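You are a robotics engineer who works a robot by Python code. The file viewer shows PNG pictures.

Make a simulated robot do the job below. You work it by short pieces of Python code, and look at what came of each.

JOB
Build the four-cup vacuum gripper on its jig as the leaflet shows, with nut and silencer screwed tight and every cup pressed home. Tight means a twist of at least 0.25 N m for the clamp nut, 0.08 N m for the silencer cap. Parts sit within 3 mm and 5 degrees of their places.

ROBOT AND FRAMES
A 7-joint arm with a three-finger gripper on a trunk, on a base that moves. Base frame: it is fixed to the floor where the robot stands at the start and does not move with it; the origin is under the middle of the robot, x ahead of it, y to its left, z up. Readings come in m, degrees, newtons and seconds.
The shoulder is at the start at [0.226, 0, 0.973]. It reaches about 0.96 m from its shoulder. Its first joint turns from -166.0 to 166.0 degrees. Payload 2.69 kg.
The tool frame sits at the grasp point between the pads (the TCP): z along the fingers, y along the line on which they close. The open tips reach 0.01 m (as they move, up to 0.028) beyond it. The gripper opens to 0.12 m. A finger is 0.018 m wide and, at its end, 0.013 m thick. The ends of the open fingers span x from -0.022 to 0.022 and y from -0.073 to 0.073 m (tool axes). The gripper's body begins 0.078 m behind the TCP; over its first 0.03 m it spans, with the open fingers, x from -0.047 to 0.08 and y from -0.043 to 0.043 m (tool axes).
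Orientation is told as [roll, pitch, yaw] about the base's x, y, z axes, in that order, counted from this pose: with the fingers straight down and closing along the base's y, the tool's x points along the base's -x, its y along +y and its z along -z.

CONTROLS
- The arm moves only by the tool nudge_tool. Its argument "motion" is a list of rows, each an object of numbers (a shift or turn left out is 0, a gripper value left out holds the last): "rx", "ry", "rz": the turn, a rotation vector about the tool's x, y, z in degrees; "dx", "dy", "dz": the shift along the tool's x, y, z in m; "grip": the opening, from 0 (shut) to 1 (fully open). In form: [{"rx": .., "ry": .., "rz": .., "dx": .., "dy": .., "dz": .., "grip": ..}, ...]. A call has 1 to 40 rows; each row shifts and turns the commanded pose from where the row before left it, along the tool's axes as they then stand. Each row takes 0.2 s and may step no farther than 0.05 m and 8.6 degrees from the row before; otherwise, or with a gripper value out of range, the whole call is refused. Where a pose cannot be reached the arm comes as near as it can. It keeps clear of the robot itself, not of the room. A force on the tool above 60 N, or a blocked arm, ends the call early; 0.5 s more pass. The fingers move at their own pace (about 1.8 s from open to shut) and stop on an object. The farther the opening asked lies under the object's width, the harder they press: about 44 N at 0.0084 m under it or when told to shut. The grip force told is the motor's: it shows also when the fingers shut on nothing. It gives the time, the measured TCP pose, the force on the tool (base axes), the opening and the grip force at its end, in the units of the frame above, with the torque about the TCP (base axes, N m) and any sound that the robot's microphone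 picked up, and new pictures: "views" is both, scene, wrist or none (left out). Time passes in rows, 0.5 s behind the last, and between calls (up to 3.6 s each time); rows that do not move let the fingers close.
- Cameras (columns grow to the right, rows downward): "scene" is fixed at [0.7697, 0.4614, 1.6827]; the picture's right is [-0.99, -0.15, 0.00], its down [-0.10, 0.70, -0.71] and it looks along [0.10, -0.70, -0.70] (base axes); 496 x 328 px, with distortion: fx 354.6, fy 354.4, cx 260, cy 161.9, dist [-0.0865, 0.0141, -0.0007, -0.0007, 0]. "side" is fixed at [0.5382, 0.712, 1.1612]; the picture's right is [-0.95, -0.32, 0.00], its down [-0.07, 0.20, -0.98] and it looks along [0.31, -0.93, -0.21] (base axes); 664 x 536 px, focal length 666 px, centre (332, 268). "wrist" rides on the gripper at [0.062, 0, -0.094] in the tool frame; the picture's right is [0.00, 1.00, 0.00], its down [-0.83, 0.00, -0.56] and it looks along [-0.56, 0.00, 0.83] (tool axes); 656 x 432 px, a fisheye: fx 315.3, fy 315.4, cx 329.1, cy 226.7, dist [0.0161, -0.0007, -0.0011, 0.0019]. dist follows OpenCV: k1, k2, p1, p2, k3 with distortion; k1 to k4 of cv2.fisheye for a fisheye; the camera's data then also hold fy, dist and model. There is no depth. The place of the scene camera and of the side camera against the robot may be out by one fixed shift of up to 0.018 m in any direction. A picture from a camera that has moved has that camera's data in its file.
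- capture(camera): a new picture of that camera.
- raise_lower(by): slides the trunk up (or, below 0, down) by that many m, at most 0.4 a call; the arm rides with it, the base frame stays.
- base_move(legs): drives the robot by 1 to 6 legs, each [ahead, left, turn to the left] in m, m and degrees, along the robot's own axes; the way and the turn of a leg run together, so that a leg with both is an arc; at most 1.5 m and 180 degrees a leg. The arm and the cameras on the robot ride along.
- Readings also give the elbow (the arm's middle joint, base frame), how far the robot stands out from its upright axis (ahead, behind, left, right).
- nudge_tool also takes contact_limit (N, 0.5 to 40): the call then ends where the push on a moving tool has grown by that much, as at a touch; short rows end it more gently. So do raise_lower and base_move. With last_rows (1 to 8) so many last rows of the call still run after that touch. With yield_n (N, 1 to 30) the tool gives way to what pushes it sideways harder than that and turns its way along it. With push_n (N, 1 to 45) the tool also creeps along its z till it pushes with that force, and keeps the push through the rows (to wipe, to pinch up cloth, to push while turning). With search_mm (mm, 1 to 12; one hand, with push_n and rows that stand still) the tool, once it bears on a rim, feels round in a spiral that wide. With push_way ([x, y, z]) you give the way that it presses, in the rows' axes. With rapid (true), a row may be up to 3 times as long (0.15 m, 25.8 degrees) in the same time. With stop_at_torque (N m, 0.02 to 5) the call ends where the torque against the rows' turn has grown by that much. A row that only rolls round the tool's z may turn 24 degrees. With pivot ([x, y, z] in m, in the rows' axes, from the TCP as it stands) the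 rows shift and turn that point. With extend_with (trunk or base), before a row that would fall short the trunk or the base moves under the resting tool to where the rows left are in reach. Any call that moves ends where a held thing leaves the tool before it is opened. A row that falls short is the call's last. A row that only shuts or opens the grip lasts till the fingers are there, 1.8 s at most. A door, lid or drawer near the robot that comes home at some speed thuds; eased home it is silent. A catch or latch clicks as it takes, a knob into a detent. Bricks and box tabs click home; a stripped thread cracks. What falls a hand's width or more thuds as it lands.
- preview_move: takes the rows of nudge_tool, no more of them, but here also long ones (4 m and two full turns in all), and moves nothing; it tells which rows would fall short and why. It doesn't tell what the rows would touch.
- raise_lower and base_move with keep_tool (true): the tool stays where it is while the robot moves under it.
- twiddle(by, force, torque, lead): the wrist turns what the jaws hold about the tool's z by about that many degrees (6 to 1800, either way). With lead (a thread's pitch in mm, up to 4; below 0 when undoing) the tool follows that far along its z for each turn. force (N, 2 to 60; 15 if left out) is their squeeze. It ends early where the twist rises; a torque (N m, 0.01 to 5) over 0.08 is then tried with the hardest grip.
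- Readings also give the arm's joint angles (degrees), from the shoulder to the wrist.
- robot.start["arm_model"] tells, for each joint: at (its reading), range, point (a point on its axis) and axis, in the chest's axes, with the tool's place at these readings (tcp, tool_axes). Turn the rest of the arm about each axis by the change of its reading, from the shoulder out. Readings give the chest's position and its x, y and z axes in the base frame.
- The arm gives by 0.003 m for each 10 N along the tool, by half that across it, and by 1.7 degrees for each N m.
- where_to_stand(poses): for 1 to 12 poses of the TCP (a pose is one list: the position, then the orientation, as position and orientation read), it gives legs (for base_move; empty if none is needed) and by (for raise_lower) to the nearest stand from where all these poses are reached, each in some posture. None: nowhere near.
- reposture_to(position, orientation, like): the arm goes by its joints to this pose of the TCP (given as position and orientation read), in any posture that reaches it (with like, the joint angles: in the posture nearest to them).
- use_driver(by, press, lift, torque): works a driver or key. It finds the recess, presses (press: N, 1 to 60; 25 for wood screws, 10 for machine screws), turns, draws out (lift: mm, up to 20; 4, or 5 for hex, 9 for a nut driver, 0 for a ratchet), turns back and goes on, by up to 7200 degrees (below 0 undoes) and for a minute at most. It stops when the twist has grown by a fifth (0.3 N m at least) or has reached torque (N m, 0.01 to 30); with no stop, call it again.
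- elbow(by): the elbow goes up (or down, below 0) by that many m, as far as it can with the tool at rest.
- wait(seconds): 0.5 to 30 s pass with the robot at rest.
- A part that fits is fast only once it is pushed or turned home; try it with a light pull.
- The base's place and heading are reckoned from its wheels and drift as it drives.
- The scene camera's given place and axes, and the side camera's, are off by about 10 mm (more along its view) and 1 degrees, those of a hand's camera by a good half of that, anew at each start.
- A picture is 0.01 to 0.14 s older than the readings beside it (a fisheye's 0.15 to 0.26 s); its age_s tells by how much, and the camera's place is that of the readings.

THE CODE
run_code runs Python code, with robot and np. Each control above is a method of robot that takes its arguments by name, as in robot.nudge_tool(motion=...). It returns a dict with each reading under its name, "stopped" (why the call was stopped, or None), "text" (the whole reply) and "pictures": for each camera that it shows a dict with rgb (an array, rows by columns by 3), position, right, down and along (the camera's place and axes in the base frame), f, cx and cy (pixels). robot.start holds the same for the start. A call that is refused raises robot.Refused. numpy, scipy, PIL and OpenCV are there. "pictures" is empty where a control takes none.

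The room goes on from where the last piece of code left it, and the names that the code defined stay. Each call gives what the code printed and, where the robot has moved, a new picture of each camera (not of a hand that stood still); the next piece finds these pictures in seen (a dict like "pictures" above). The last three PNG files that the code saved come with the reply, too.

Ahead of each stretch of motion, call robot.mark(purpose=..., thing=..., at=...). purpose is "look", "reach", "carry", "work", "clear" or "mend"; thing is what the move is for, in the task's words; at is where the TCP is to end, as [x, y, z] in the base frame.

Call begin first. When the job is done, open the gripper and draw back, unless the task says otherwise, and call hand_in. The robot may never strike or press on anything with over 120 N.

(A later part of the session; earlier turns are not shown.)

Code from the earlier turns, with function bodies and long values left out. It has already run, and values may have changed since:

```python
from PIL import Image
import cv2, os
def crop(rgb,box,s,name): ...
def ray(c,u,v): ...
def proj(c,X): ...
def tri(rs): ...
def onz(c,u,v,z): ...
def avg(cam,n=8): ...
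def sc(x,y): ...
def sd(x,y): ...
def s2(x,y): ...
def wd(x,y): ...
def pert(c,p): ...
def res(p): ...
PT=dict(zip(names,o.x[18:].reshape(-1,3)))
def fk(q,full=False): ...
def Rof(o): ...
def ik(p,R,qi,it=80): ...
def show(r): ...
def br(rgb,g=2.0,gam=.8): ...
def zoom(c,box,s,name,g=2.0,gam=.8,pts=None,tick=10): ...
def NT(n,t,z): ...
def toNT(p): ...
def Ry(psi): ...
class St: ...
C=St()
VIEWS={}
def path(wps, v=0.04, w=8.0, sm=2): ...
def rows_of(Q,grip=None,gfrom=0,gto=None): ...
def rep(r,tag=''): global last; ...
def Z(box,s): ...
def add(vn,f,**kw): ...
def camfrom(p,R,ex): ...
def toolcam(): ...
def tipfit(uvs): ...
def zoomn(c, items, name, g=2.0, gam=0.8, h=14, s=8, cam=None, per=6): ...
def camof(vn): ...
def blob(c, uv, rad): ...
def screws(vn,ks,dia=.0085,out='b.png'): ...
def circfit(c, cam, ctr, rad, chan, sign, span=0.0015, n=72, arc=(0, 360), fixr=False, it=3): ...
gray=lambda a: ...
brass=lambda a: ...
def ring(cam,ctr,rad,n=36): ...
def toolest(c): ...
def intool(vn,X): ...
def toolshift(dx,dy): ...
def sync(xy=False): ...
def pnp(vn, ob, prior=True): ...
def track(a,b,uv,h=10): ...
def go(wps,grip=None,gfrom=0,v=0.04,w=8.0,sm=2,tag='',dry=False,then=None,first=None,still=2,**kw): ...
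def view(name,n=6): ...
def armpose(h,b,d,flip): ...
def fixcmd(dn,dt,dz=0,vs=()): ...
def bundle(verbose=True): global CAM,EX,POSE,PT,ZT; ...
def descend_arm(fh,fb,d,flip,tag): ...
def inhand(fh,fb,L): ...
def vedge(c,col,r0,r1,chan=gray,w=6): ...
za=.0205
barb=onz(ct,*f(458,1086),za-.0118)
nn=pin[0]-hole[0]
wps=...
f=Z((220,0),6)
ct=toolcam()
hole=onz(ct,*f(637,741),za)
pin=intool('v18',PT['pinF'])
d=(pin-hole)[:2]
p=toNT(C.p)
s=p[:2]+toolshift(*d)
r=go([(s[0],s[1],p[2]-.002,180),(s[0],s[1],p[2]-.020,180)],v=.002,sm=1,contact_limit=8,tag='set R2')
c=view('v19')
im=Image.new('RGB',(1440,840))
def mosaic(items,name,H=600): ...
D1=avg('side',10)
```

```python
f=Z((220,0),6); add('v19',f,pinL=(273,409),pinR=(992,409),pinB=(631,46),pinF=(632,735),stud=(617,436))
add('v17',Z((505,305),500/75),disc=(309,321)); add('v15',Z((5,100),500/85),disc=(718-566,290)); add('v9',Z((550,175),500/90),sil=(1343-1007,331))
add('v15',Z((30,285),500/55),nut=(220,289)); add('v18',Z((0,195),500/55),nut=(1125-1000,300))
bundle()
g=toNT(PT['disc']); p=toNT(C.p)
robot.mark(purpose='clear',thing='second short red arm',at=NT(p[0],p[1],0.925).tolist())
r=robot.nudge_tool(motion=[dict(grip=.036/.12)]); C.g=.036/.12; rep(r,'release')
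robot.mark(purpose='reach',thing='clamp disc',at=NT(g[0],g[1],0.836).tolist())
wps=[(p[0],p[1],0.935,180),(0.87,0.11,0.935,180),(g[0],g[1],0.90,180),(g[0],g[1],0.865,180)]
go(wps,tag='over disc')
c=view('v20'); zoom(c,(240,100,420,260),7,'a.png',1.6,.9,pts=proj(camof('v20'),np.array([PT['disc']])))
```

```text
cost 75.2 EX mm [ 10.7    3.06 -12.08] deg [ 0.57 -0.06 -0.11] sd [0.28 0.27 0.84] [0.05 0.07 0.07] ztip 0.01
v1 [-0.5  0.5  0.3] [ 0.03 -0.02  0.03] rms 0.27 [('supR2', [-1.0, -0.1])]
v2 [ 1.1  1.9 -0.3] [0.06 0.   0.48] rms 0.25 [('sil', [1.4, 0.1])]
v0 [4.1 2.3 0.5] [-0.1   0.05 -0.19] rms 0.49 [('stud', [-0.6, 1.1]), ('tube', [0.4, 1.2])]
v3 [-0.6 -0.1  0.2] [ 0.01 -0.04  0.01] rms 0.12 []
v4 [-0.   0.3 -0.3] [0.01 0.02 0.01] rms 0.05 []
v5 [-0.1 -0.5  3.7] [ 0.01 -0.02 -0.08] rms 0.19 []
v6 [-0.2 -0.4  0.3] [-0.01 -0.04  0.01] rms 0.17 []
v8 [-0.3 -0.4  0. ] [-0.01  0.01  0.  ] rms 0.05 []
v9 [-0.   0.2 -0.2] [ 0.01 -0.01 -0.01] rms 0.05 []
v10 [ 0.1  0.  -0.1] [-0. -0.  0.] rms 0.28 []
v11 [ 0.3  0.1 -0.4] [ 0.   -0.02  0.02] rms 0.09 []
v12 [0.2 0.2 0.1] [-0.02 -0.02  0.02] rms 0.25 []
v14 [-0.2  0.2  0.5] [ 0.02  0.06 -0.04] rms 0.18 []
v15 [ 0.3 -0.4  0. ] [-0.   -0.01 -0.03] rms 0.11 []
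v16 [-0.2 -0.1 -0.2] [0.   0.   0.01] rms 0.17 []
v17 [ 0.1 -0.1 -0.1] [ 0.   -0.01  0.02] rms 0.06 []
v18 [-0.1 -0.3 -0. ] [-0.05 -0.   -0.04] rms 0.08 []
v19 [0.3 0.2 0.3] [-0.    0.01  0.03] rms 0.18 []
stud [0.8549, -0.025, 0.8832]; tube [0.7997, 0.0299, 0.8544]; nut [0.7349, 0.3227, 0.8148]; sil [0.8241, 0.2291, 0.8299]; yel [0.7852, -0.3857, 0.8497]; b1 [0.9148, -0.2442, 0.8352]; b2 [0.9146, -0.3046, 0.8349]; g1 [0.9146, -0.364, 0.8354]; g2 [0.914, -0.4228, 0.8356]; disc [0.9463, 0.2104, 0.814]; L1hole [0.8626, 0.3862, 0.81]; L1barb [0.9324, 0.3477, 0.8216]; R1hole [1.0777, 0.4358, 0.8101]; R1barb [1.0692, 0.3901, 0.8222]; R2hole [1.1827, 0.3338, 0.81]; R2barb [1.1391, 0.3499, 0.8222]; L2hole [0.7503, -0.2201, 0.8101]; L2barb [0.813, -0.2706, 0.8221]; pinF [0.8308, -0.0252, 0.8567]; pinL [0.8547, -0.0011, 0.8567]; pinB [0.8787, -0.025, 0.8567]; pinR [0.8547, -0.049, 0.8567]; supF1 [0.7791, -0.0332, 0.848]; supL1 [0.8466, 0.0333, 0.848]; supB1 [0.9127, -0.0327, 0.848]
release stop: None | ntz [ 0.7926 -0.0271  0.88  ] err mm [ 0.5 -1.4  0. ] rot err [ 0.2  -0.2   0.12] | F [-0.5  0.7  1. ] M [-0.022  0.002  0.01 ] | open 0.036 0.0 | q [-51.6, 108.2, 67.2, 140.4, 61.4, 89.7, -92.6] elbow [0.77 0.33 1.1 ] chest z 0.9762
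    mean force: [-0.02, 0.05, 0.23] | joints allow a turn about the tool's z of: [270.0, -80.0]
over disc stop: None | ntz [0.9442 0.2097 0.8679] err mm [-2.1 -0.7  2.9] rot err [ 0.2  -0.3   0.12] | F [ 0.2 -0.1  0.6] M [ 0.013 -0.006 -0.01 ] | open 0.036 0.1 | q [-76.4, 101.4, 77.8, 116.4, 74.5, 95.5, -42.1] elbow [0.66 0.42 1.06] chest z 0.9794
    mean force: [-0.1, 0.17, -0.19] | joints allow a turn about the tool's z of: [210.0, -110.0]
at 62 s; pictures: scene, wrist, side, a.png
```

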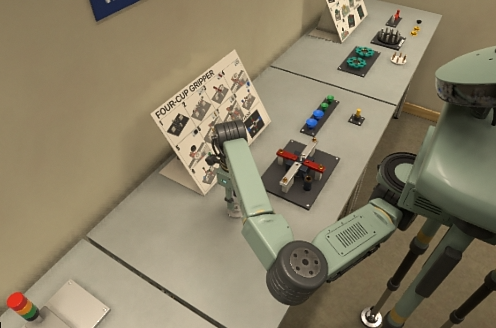

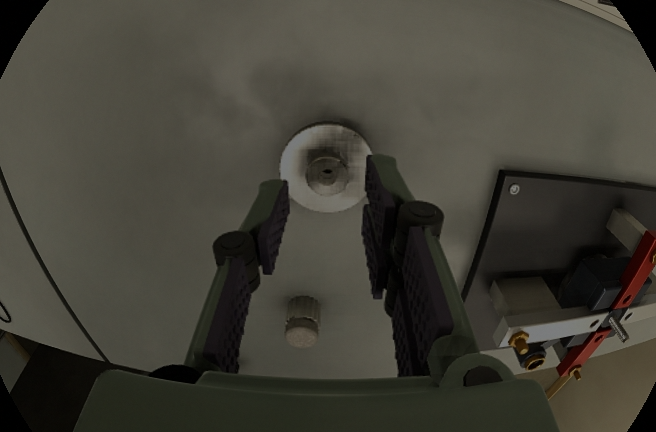

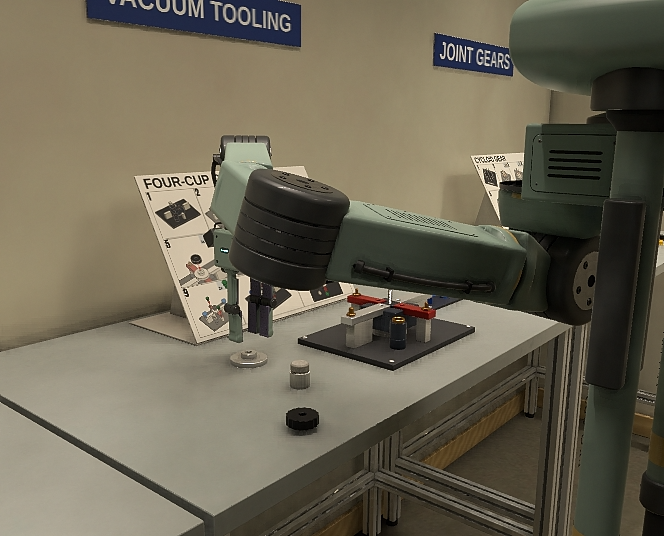

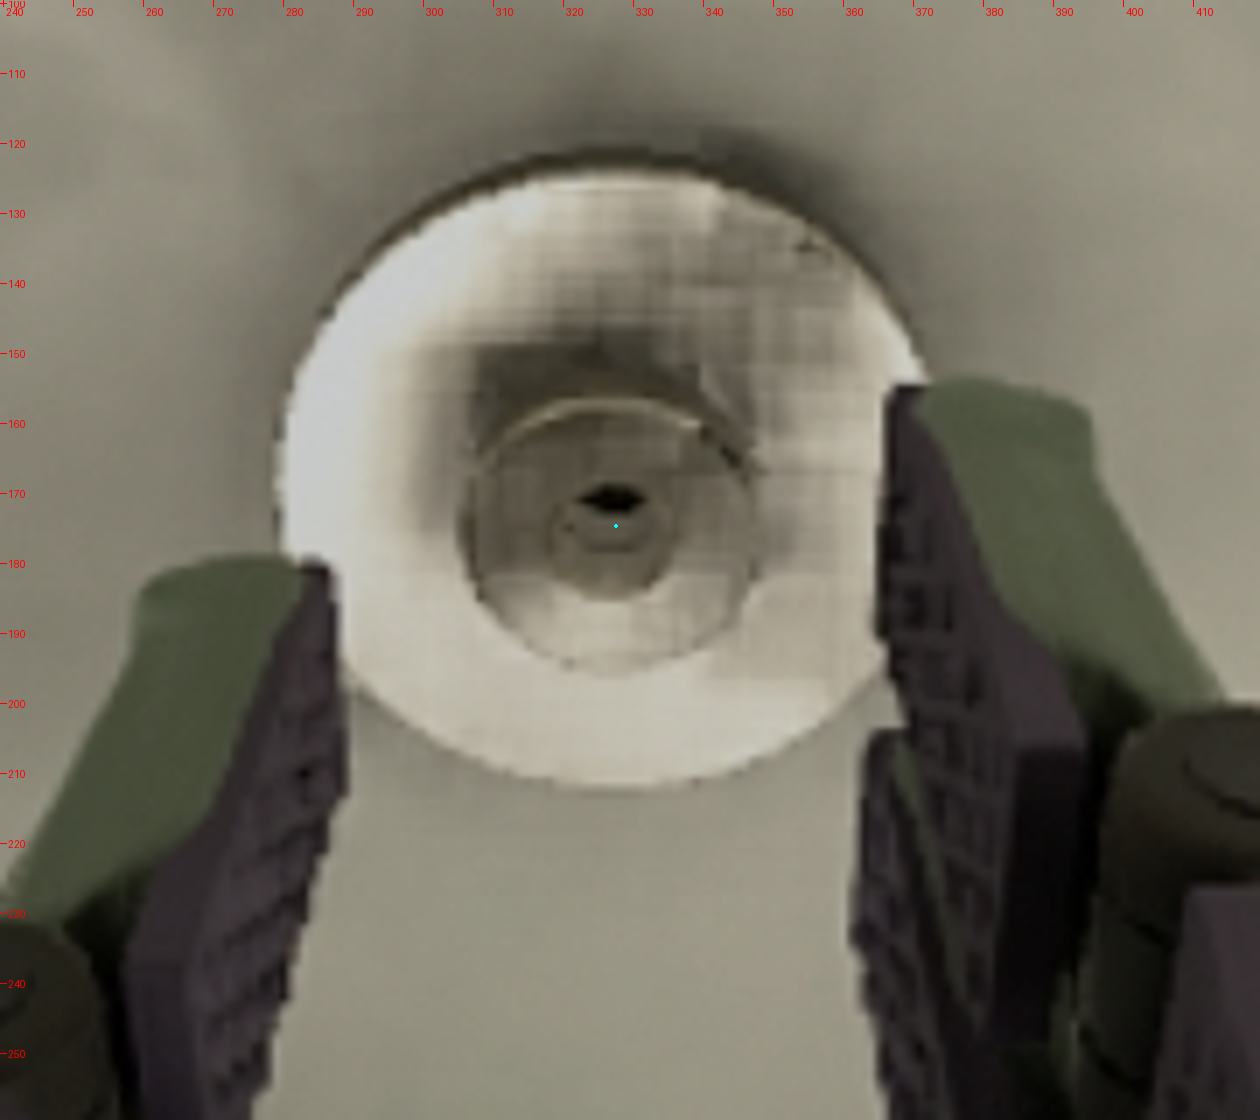

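```python
c=VIEWS['v20']; it=screws('v20',['screw_left'],dia=.0075)
cam=camof('v20'); print(c['position'][2]-.0943)
mosaic([(c,(275,285,330,355),2.2),(c,(495,320,555,375),2.2),(c,(595,300,640,355),2.2)],'a.png',560)
print(proj(cam,np.array([PT['sil'],PT['stud'],PT['tube']])))
```

```text
screw_left [515.  187.3] [-0.7  1.8]
0.8679000000000001
[[302.1226824  335.85161222]
 [626.27978697 338.78195061]
 [535.36445185 362.37256501]]
at 62 s; pictures: a.png
```

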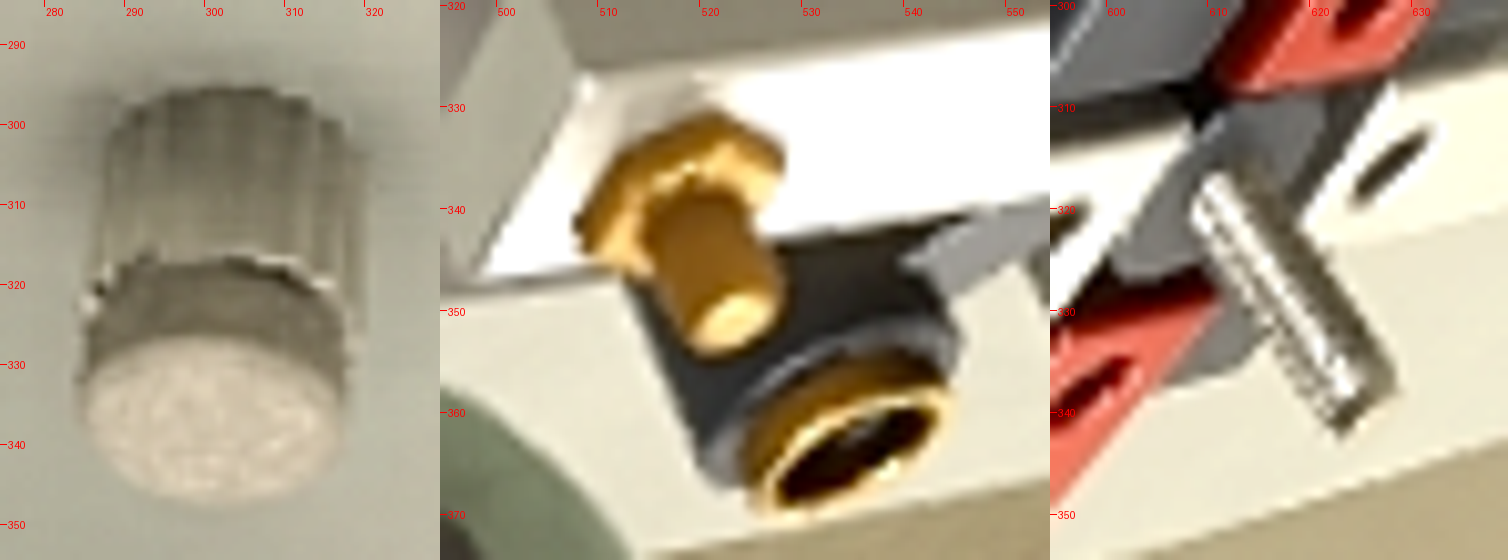

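```python
f=Z((240,100),7)
add('v20',Z((495,320),560/55),barbL=(733-440,322))
pnp('v20',dict(screw_left=it['screw_left'],disc=f(610,538),sil=Z((275,285),8)(213,420),tube=Z((495,320),560/55)(851-440,453),stud=Z((595,300),560/55)(1369-1050,412)))
print(toNT(POSE['v20'][0]),intool('v20',PT['disc']))
cam=CAM['v20']
for z in(.804,.805,.806):
    t,rr,e=circfit(c,cam,np.r_[PT['disc'][:2],z],.026,gray,-1,span=.002); print(z,toNT(t),rr,e)
t,rr,e=circfit(c,cam,PT['disc'],.011,gray,0,span=.001); print(toNT(t),rr,e)
```

```text
v20 pose-est mm [ 0.8 -0.5 -0.6] deg [ 0.02 -0.06  0.03] pose-cmd [-0.2  0.1  1.3] res px [ 0.2 -0.2 -0.1  0.   0.2  0.1 -0.2 -0.3 -0.1  0.3]
[0.94611509 0.21044674 0.86631283] [-3.86877335e-05  2.03382032e-04  5.23354665e-02]
0.804 [0.94538996 0.21032352 0.804     ] 0.027824477886491387 0.0001460693509094009
0.805 [0.94582405 0.21028943 0.805     ] 0.027668566570471245 0.0001447181570428807
0.806 [0.94626935 0.21026373 0.806     ] 0.027505167738441066 0.000143197959169665
[0.94626287 0.21016246 0.81397734] 0.01211085725719745 0.00015857603866112867
at 62 s; pictures: none, as the robot has not moved
```

```python
p=toNT(C.p); s=p[:2]+toolshift(0,.0002)
go([(s[0],s[1],0.8357,180)],v=.013,then=0.012/.12,tag='grasp disc')
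c=view('v21'); zoom(c,(240,130,420,290),7,'a.png',1.6,.9)
it=screws('v21',['screw_left'],dia=.0075)
```

```text
grasp disc stop: None | ntz [0.9455 0.2098 0.836 ] err mm [-0.8 -0.4  0.3] rot err [ 0.2  -0.2   0.12] | F [-1.1  0.4 -0.2] M [-0.019 -0.007 -0.05 ] | open 0.0222 36.2 | q [-76.5, 99.5, 81.1, 117.9, 77.6, 93.2, -42.5] elbow [0.66 0.43 1.04] chest z 0.9794
    mean force: [0.01, 0.08, 0.01] | joints allow a turn about the tool's z of: [210.0, -130.0]
screw_left [538.3 213.5] [-1.3  0.1]
at 64 s; pictures: scene, wrist, side, a.png
```

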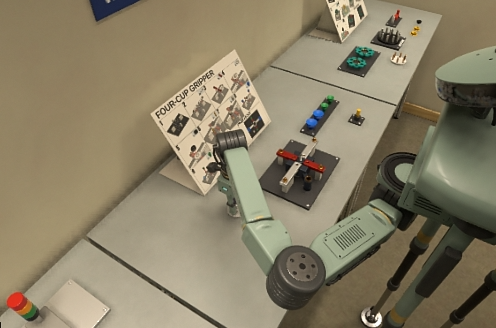

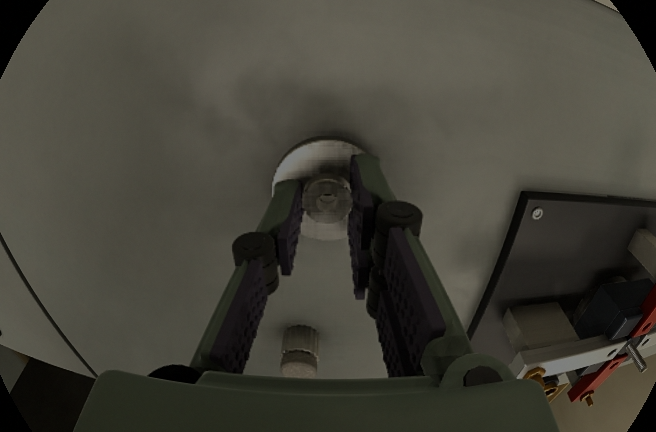

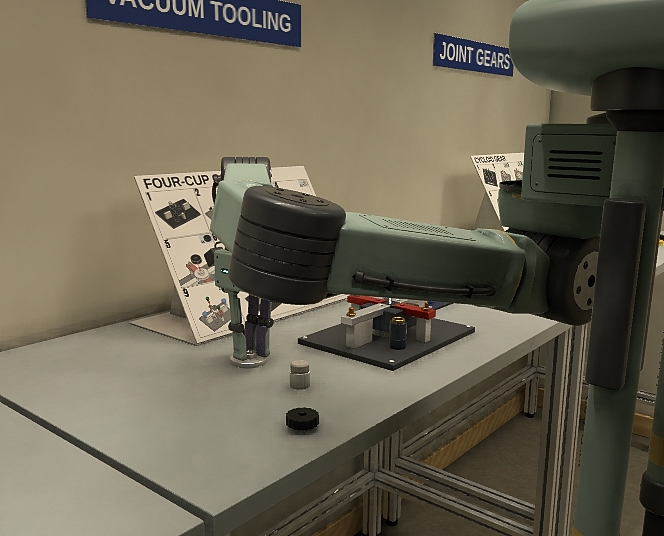

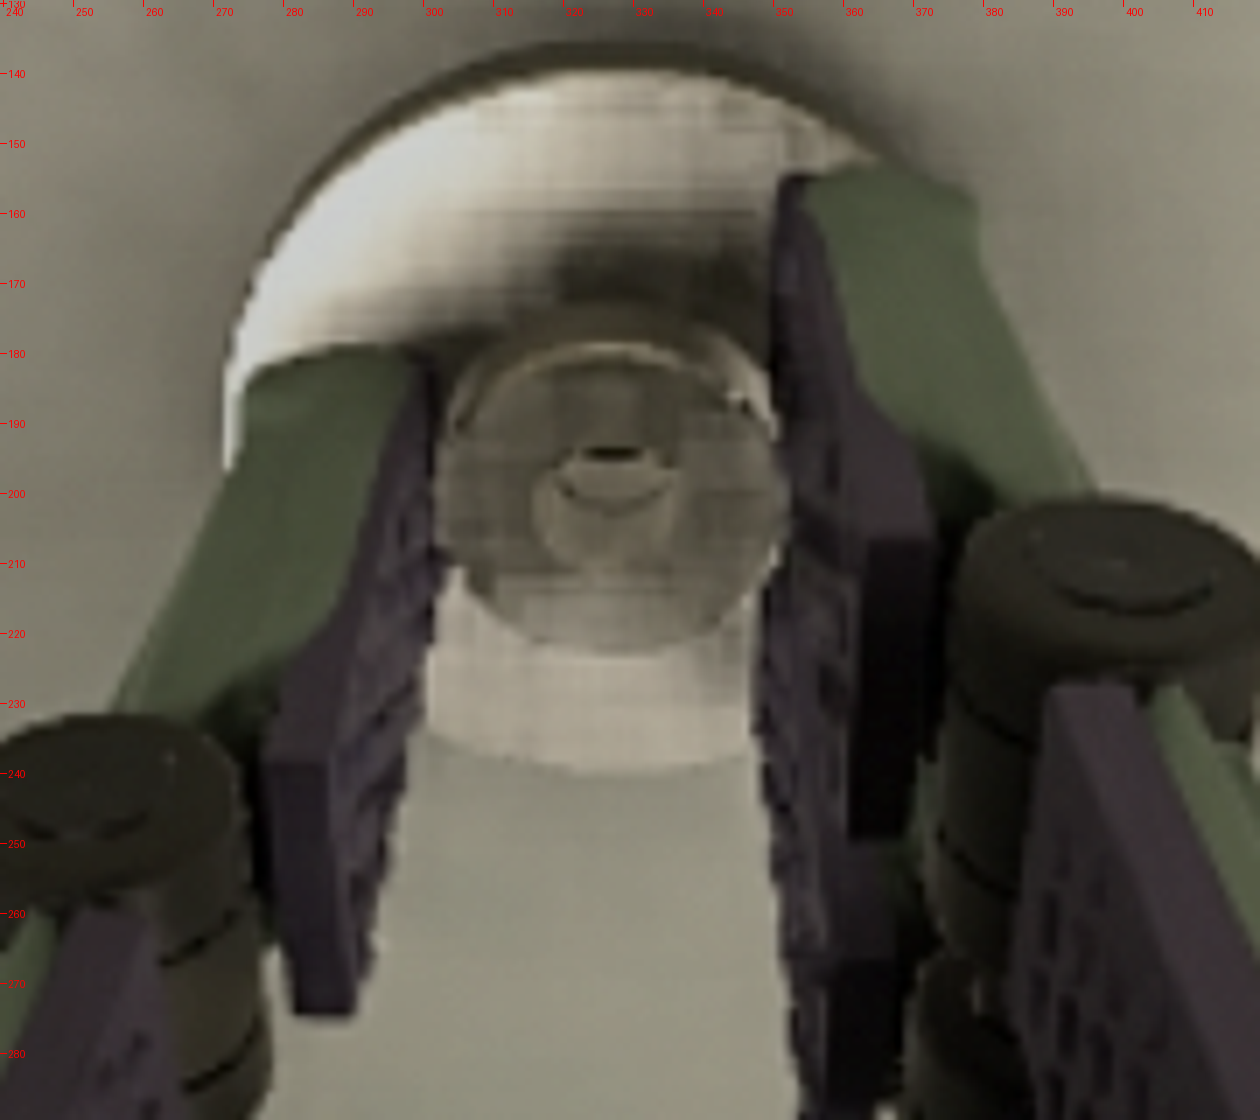

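```python
ct=toolcam(); f=Z((240,130),7); zb=.8362-.814; dh=onz(ct,*f(610,501),zb); print(dh)
HUB=np.mean([PT[k] for k in('pinF','pinB','pinL','pinR')],0); HUB[2]=PT['stud'][2]; hb=toNT(HUB); print(hb)
p=toNT(C.p); s=hb[:2]-toolshift(dh[0],dh[1])
robot.mark(purpose='carry',thing='clamp disc',at=NT(s[0],s[1],0.898).tolist())
go([(p[0],p[1],0.90,180),(0.91,0.13,0.948,180),(s[0],s[1],0.948,180),(s[0],s[1],0.927,180)],tag='over stud')
c=view('v22'); cam=camof('v22'); it=screws('v22',['screw_far','screw_left'],dia=.0075); zoomn(c,it,'b.png')
zoom(c,(150,60,510,300),4,'a.png',2.0,.8,pts=proj(cam,np.array([PT[k] for k in('stud','barbL','tube','screw_near','screw_right')])))
```

```text
[0.00115612 0.00077676 0.0222    ]
[ 0.85473051 -0.02507543  0.88318344]
over stud stop: None | ntz [ 0.8538 -0.0243  0.9278] err mm [0.3 0.  0.8] rot err [ 0.1  -0.2   0.12] | F [-1.5  0.2 -0.1] M [-0.013  0.006 -0.01 ] | open 0.0222 40.4 | q [-51.0, 111.3, 66.8, 127.6, 59.4, 94.0, -82.2] elbow [0.78 0.33 1.12] chest z 0.9764
    mean force: [-0.19, 0.1, -1.04] | joints allow a turn about the tool's z of: [260.0, -90.0]
screw_far [494.2  36.6] [0.1 0.1]
screw_left [169.7  35.1] [0.1 0.2]
Traceback (most recent call last):
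  File "code41", line 8, in <module>
    zoom(c,(150,60,510,300),4,'a.png',2.0,.8,pts=proj(cam,np.array([PT[k] for k in('stud','barbL','tube','screw_near','screw_right')])))
                                                                    ~~^^^
KeyError: 'barbL'
at 67 s; pictures: scene, wrist, side, b.png
```

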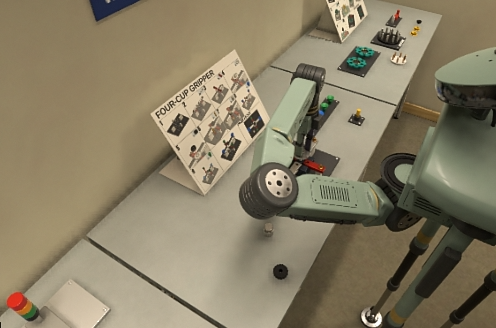

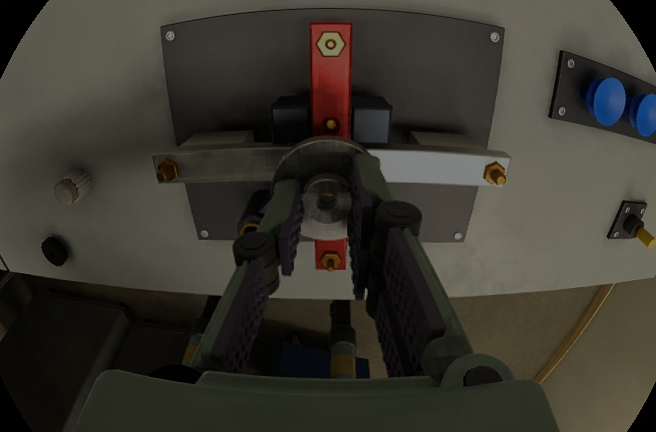

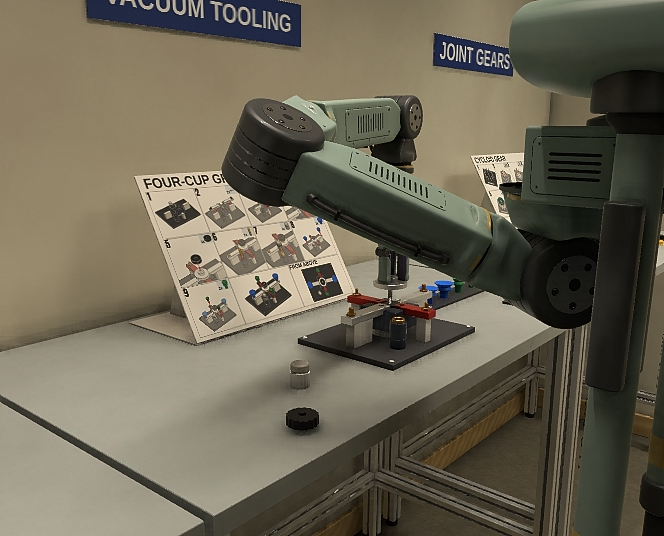

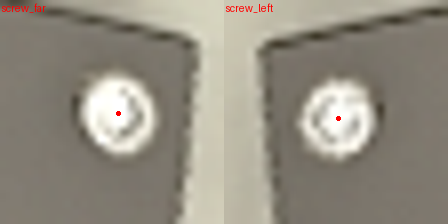

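```python
def blob2(c,uv,rad):
    # robust small-blob centre: matched disc against a ring, searched near the prediction
    g=cv2.resize(c['rgb'].astype(np.float32).mean(2),None,fx=4,fy=4,interpolation=cv2.INTER_CUBIC); best=None
    R_=int(rad*4*1.5)+1; yy,xx=np.mgrid[-R_:R_+1,-R_:R_+1]; d=np.hypot(xx,yy)/4
    k=(d<rad)/(d<rad).sum()-((d>=rad)&(d<rad*1.4))/((d>=rad)&(d<rad*1.4)).sum()
    u,v=int(round(uv[0]*4+1.5)),int(round(uv[1]*4+1.5)); S=16
    gp=np.pad(g,R_+S,mode='edge'); sub=gp[v:v+2*(R_+S)+1,u:u+2*(R_+S)+1]
    m=cv2.matchTemplate(sub,k.astype(np.float32),cv2.TM_CCORR); w=np.clip(m-.85*m.max(),0,None); yy,xx=np.mgrid[-S:S+1,-S:S+1]
    return np.array([(u+(w*xx).sum()/w.sum()-1.5)/4,(v+(w*yy).sum()/w.sum()-1.5)/4])
def screws(vn,ks,dia=.0075):
    cam=camof(vn); it={}
    for k in ks:
        uv=proj(cam,PT[k])[0]; rad=315*dia/2/np.linalg.norm(PT[k]-cam['position'])*.95
        b=blob2(VIEWS[vn],uv,rad); it[k]=b; print(k,uv.round(1),(b-uv).round(1),end='; ')
    print(); return it
it=screws('v22',['screw_far','screw_left','screw_near','screw_right']); zoomn(c,it,'b.png',h=10,s=10)
pnp('v22',it); print('stud in tool',intool('v22',HUB),'disc',dh)
mosaic([(c,(305,20,355,70),1.8),(c,(305,235,355,285),2.5),(c,(145,145,195,195),3),(c,(470,148,520,198),1.8)],'a.png',400)
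zoom(c,(270,130,390,250),8,'c.png',2.2,.8,pts=np.r_[ring(toolcam(),dh,.012),ring(toolcam(),dh+[0,0,.008],.0275)])
```

```text
screw_far [494.2  36.6] [0.2 0.2]; screw_left [169.7  35.1] [-0.   0.3]; screw_near [204.3 233. ] [-0.1  0.3]; screw_right [457.5 235.1] [0.2 0.7]; 
v22 pose-est mm [ 0.1 -0.  -0.4] deg [ 0.04 -0.03  0.01] pose-cmd [0.3 1.2 0.3] res px [ 0.1  0.1 -0.1 -0.1  0.1  0.1 -0.1 -0.2]
stud in tool [0.0007586  0.00204934 0.0441204 ] disc [0.00115612 0.00077676 0.0222    ]
at 67 s; pictures: b.png, a.png, c.png
```

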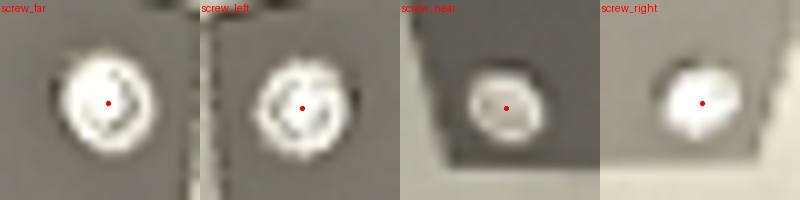

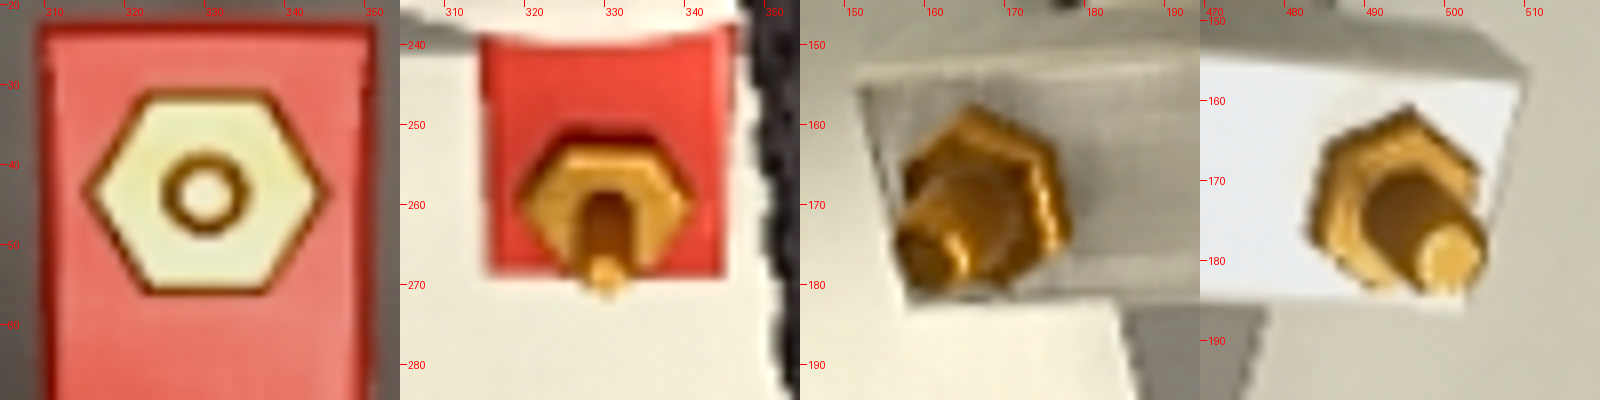

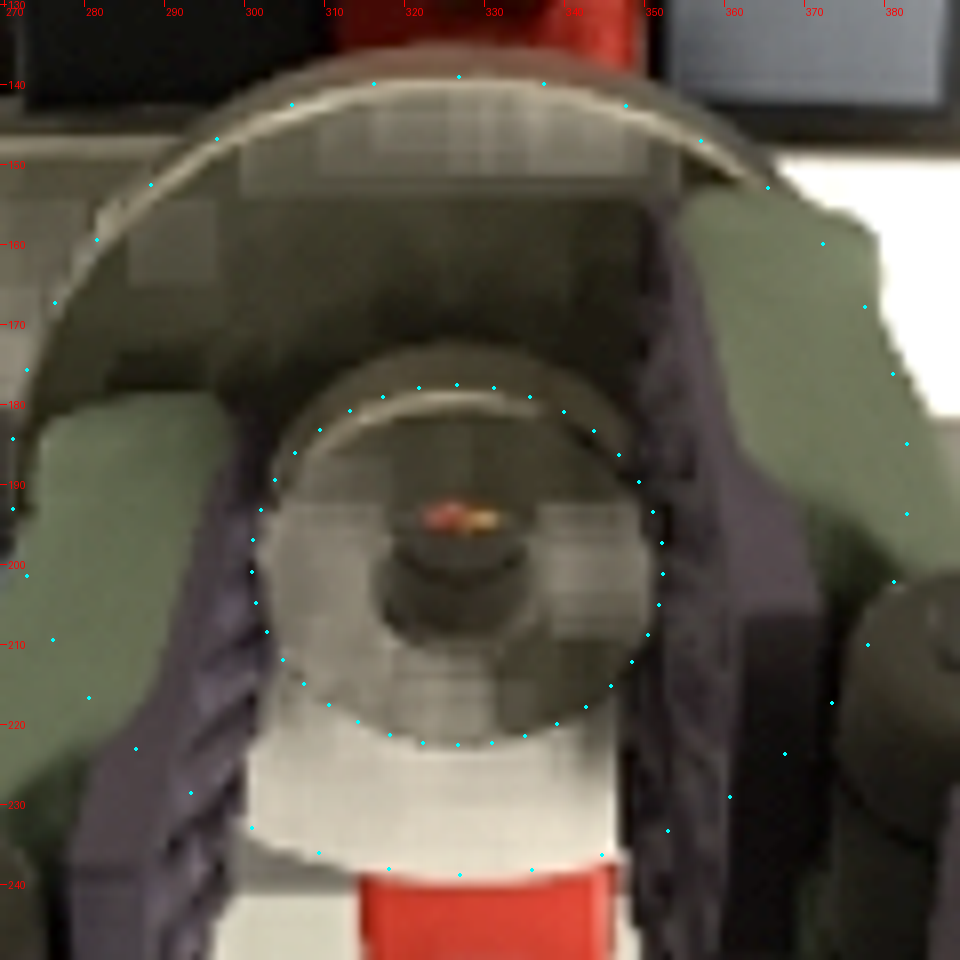

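```python
add('v22',Z((305,20),8),barbB=(206,193)); add('v22',Z((305,235),8),barbF=(606-400,274)); add('v22',Z((145,145),8),barbL=(930-800,262)); add('v22',Z((470,148),8),barbR=(1449-1200,258))
p=toNT(C.p); s=p[:2]+toolshift(0,.0013)
r=go([(s[0],s[1],p[2]-.002,180),(s[0],s[1],p[2]-.033,180)],v=.003,sm=1,contact_limit=8,tag='set disc')
if r['stopped']: sync()
c=view('v23'); zoom(c,(240,120,420,280),6,'a.png',2.0,.8); zoom(avg('side'),(320,260,450,360),9,'b.png',1.2,.9)
it=screws('v23',['screw_far','screw_left','screw_near','screw_right']); pnp('v23',it); print('arm top in tool',intool('v23',PT['supL1'])[2]-.012,intool('v23',HUB))
```

```text
set disc stop: stopped in row 14: the force on the tool changed by as much as was asked; the commanded pose now lies on the row's line, as far along as the tool got | ntz [ 0.8539 -0.026   0.8986] err mm [ 0.3 -0.4  4.6] rot err [ 0.2  -0.2   0.12] | F [-0.5 -0.4  0. ] M [ 0.037 -0.039  0.01 ] | open 0.0222 39.7 | q [-50.6, 110.0, 70.6, 129.9, 62.7, 91.2, -83.1] elbow [0.78 0.33 1.11] chest z 0.9764
    joints allow a turn about the tool's z of: [260.0, -90.0] | stopped in row 14: the force on the tool changed by as much as was asked; the commanded pose now lies on the row's line, as far along as the tool got
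screw_far [512.1  38.6] [-0.5  0.2]; screw_left [147.6  37.7] [-0.4  0.6]; screw_near [191.9 252.9] [-0.4  0.4]; screw_right [465.9 255.5] [-0.2  0.6]; 
v23 pose-est mm [ 0.2 -0.4 -0.2] deg [ 0.03 -0.06 -0.02] pose-cmd [ 0.8  0.5 -0.1] res px [ 0.1  0.1 -0.1 -0.   0.1  0.  -0.1 -0.2]
arm top in tool 0.03861469258687762 [ 2.66042554e-04 -7.27984467e-07  1.53488939e-02]
at 70 s; pictures: scene, wrist, side, a.png, b.png
```

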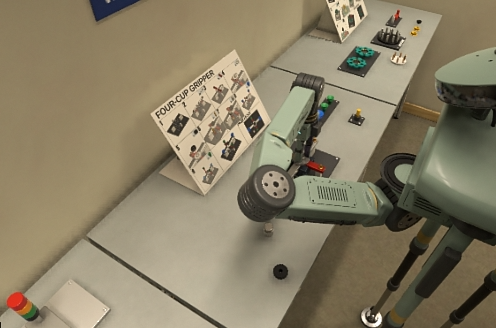

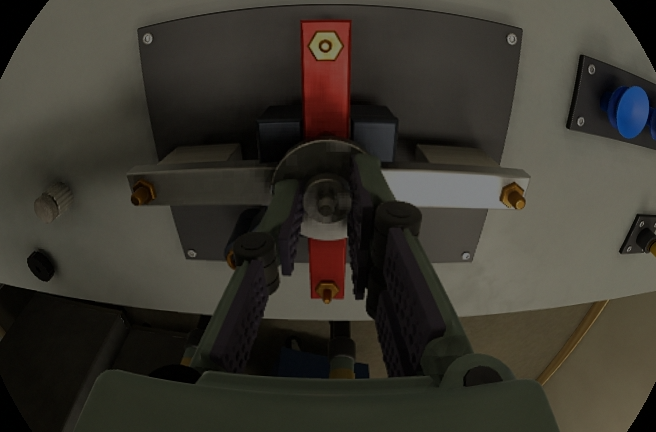

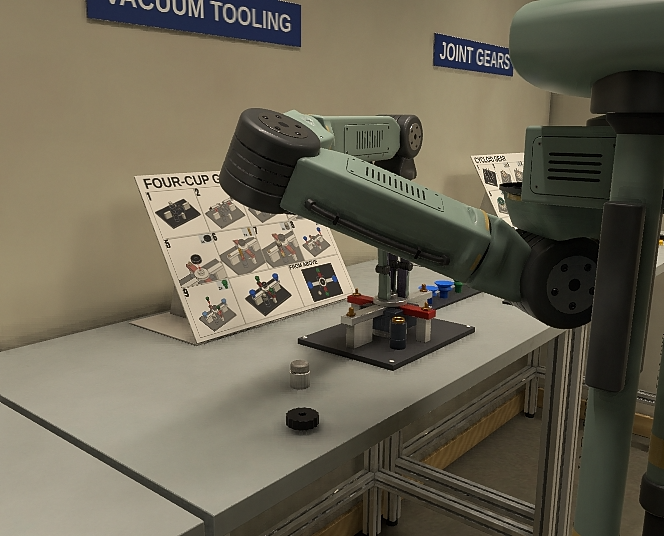

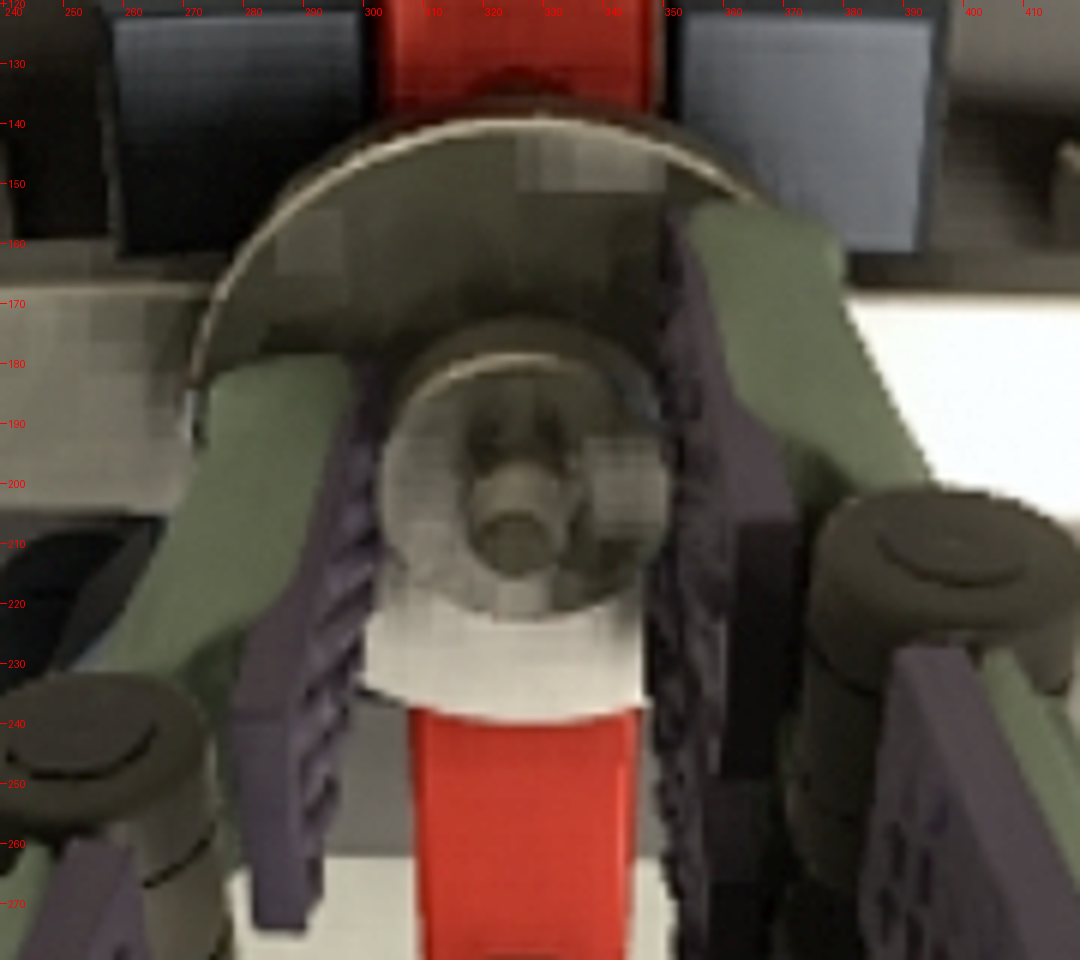

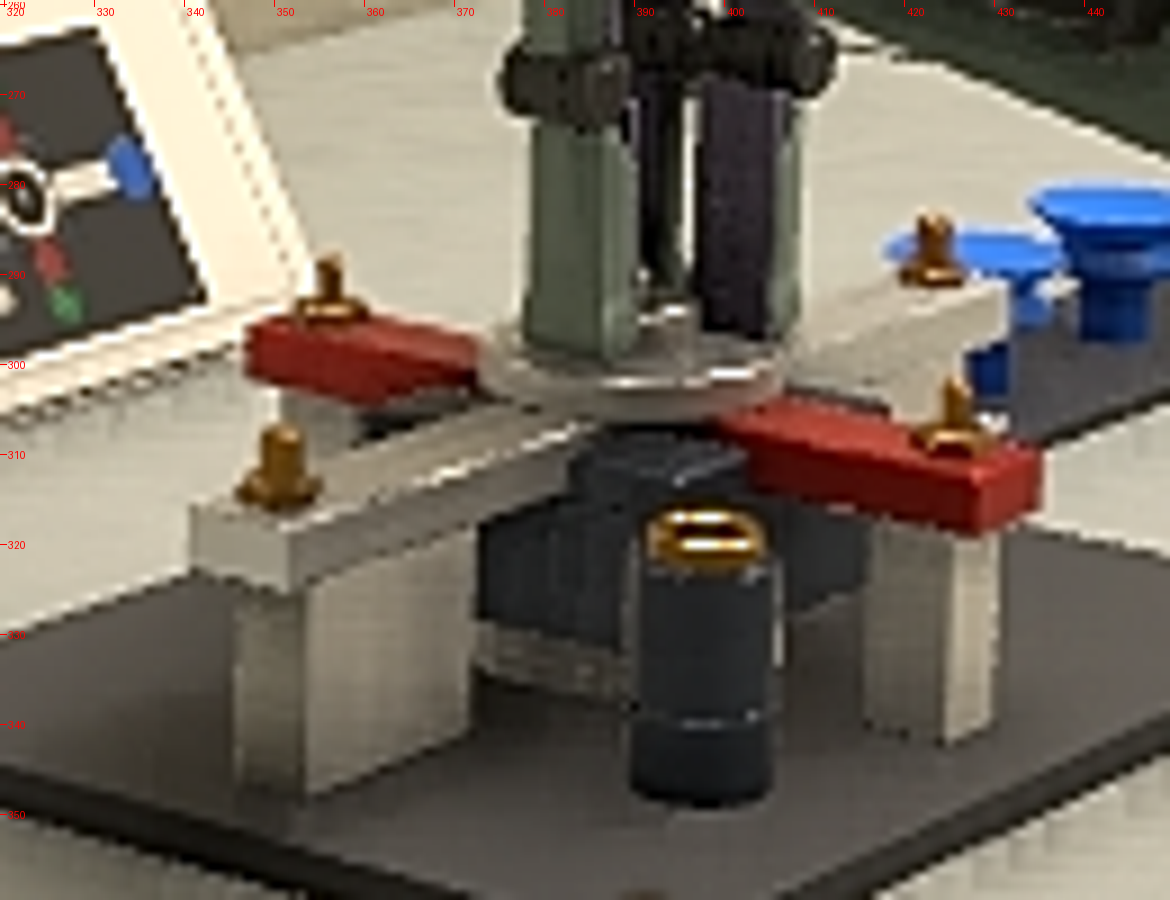

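```python
g=toNT(PT['nut']); p=toNT(C.p)
robot.mark(purpose='clear',thing='clamp disc',at=NT(p[0],p[1],0.94).tolist())
r=robot.nudge_tool(motion=[dict(grip=.033/.12)]); C.g=.033/.12; rep(r,'release')
robot.mark(purpose='reach',thing='clamp nut',at=NT(g[0],g[1],0.832).tolist())
wps=[(p[0],p[1],0.945,180),(0.83,0.17,0.935,215),(g[0],g[1],0.90,240),(g[0],g[1],0.865,240)]
go(wps,grip=.054/.12,gfrom=2,dry=True); go(wps,grip=.054/.12,gfrom=2,tag='over nut')
c=view('v24'); zoom(c,(240,100,420,260),7,'a.png',2.6,.7,pts=proj(camof('v24'),np.array([PT['nut']])))
```

```text
release stop: None | ntz [ 0.8539 -0.026   0.8986] err mm [ 0.3 -0.4  0. ] rot err [ 0.2  -0.2   0.12] | F [-0.4 -0.1  0. ] M [ 0.024 -0.033  0.02 ] | open 0.0332 0.1 | q [-50.6, 110.0, 70.6, 129.9, 62.7, 91.2, -83.1] elbow [0.78 0.33 1.11] chest z 0.9764
    mean force: [0.2, 0.0, 0.06] | joints allow a turn about the tool's z of: [260.0, -90.0]
16 every row is in reach
over nut stop: None | ntz [0.7345 0.322  0.8643] err mm [-0.5 -0.6 -0.7] rot err [ 0.12 -0.19  0.02] | F [-0.5  0.   0.4] M [-0.028 -0.011  0.03 ] | open 0.0544 0.0 | q [-119.9, 96.3, 68.7, 137.7, 70.1, 99.1, -80.6] elbow [0.39 0.42 1.03] chest z 0.9782
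    mean force: [0.21, -0.61, 0.18] | joints allow a turn about the tool's z of: [250.0, 0.0]
at 74 s; pictures: scene, wrist, side, a.png
```

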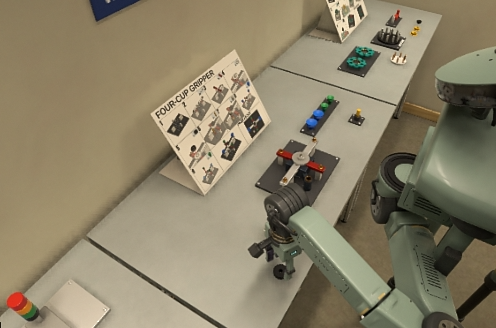

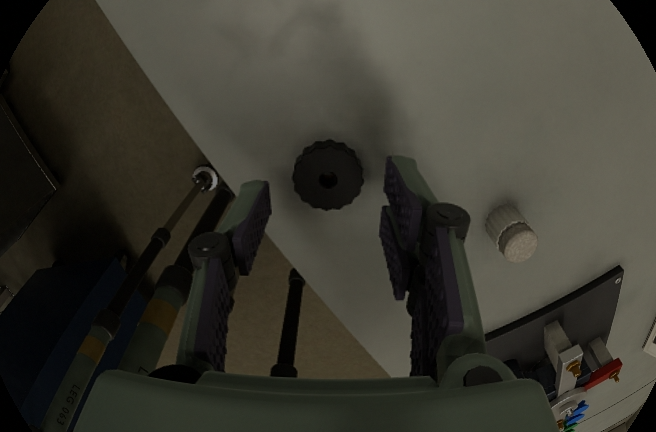

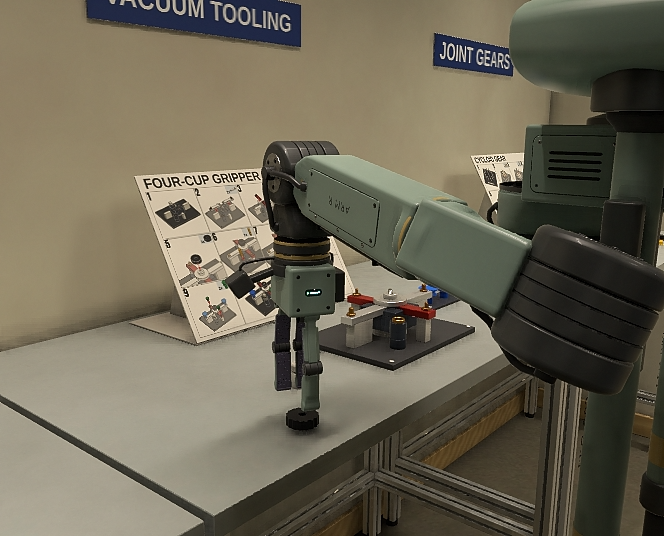

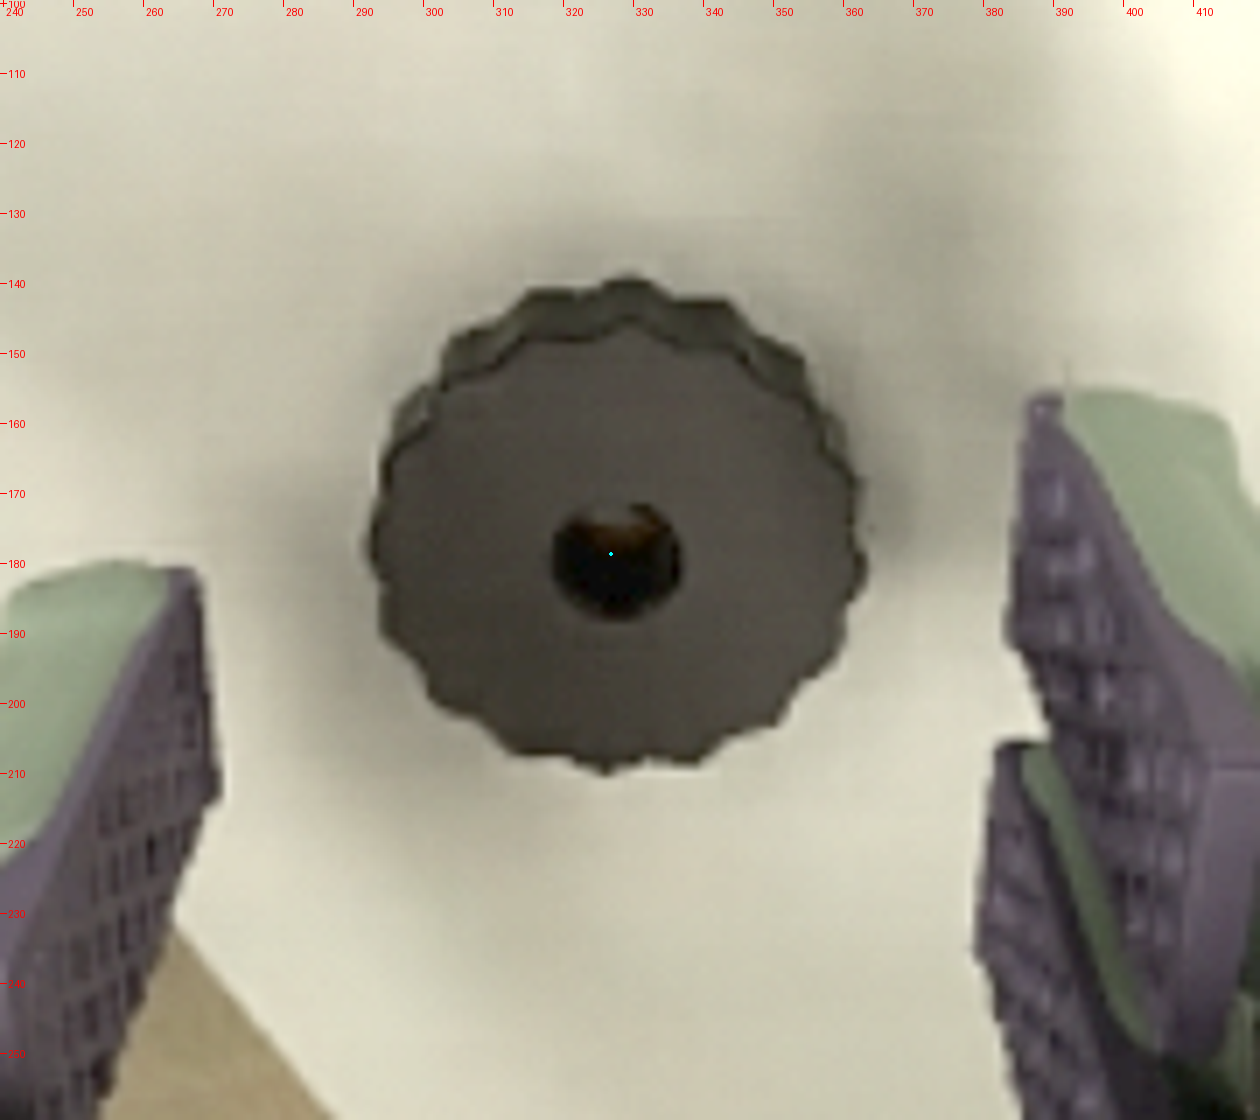

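```python
f=Z((240,100),7); ct=toolcam(); z=toolest(VIEWS['v24'])[0][2]; print(z)
h=onz(ct,*f(617,562),z-.8148); print(h, np.linalg.norm(onz(ct,*f(364,545),z-.8148)-onz(ct,*f(868,567),z-.8148)))
p=toNT(C.p); s=p[:2]+toolshift(h[0],h[1]-.0003)
go([(s[0],s[1],0.8315,240)],v=.013,then=0.028/.12,tag='grasp nut')
c=view('v25'); zoom(c,(240,130,420,290),7,'a.png',2.6,.7); zoom(avg('side'),(265,370,345,450),10,'b.png',2,.8)
```

```text
0.8646879800851867
[-0.00097095  0.00085379  0.04988798] 0.03936605504351003
grasp nut stop: None | ntz [0.7347 0.3222 0.8302] err mm [-0.2  0.7 -1.3] rot err [ 0.21 -0.24  0.02] | F [0.4 1.  0.5] M [ 0.004 -0.009  0.01 ] | open 0.0385 39.9 | q [-119.5, 91.8, 73.4, 139.8, 76.3, 99.2, -81.6] elbow [0.39 0.42 1.  ] chest z 0.9796
    mean force: [-0.23, 0.12, 0.36] | joints allow a turn about the tool's z of: [250.0, -10.0]
at 76 s; pictures: scene, wrist, side, a.png, b.png
```

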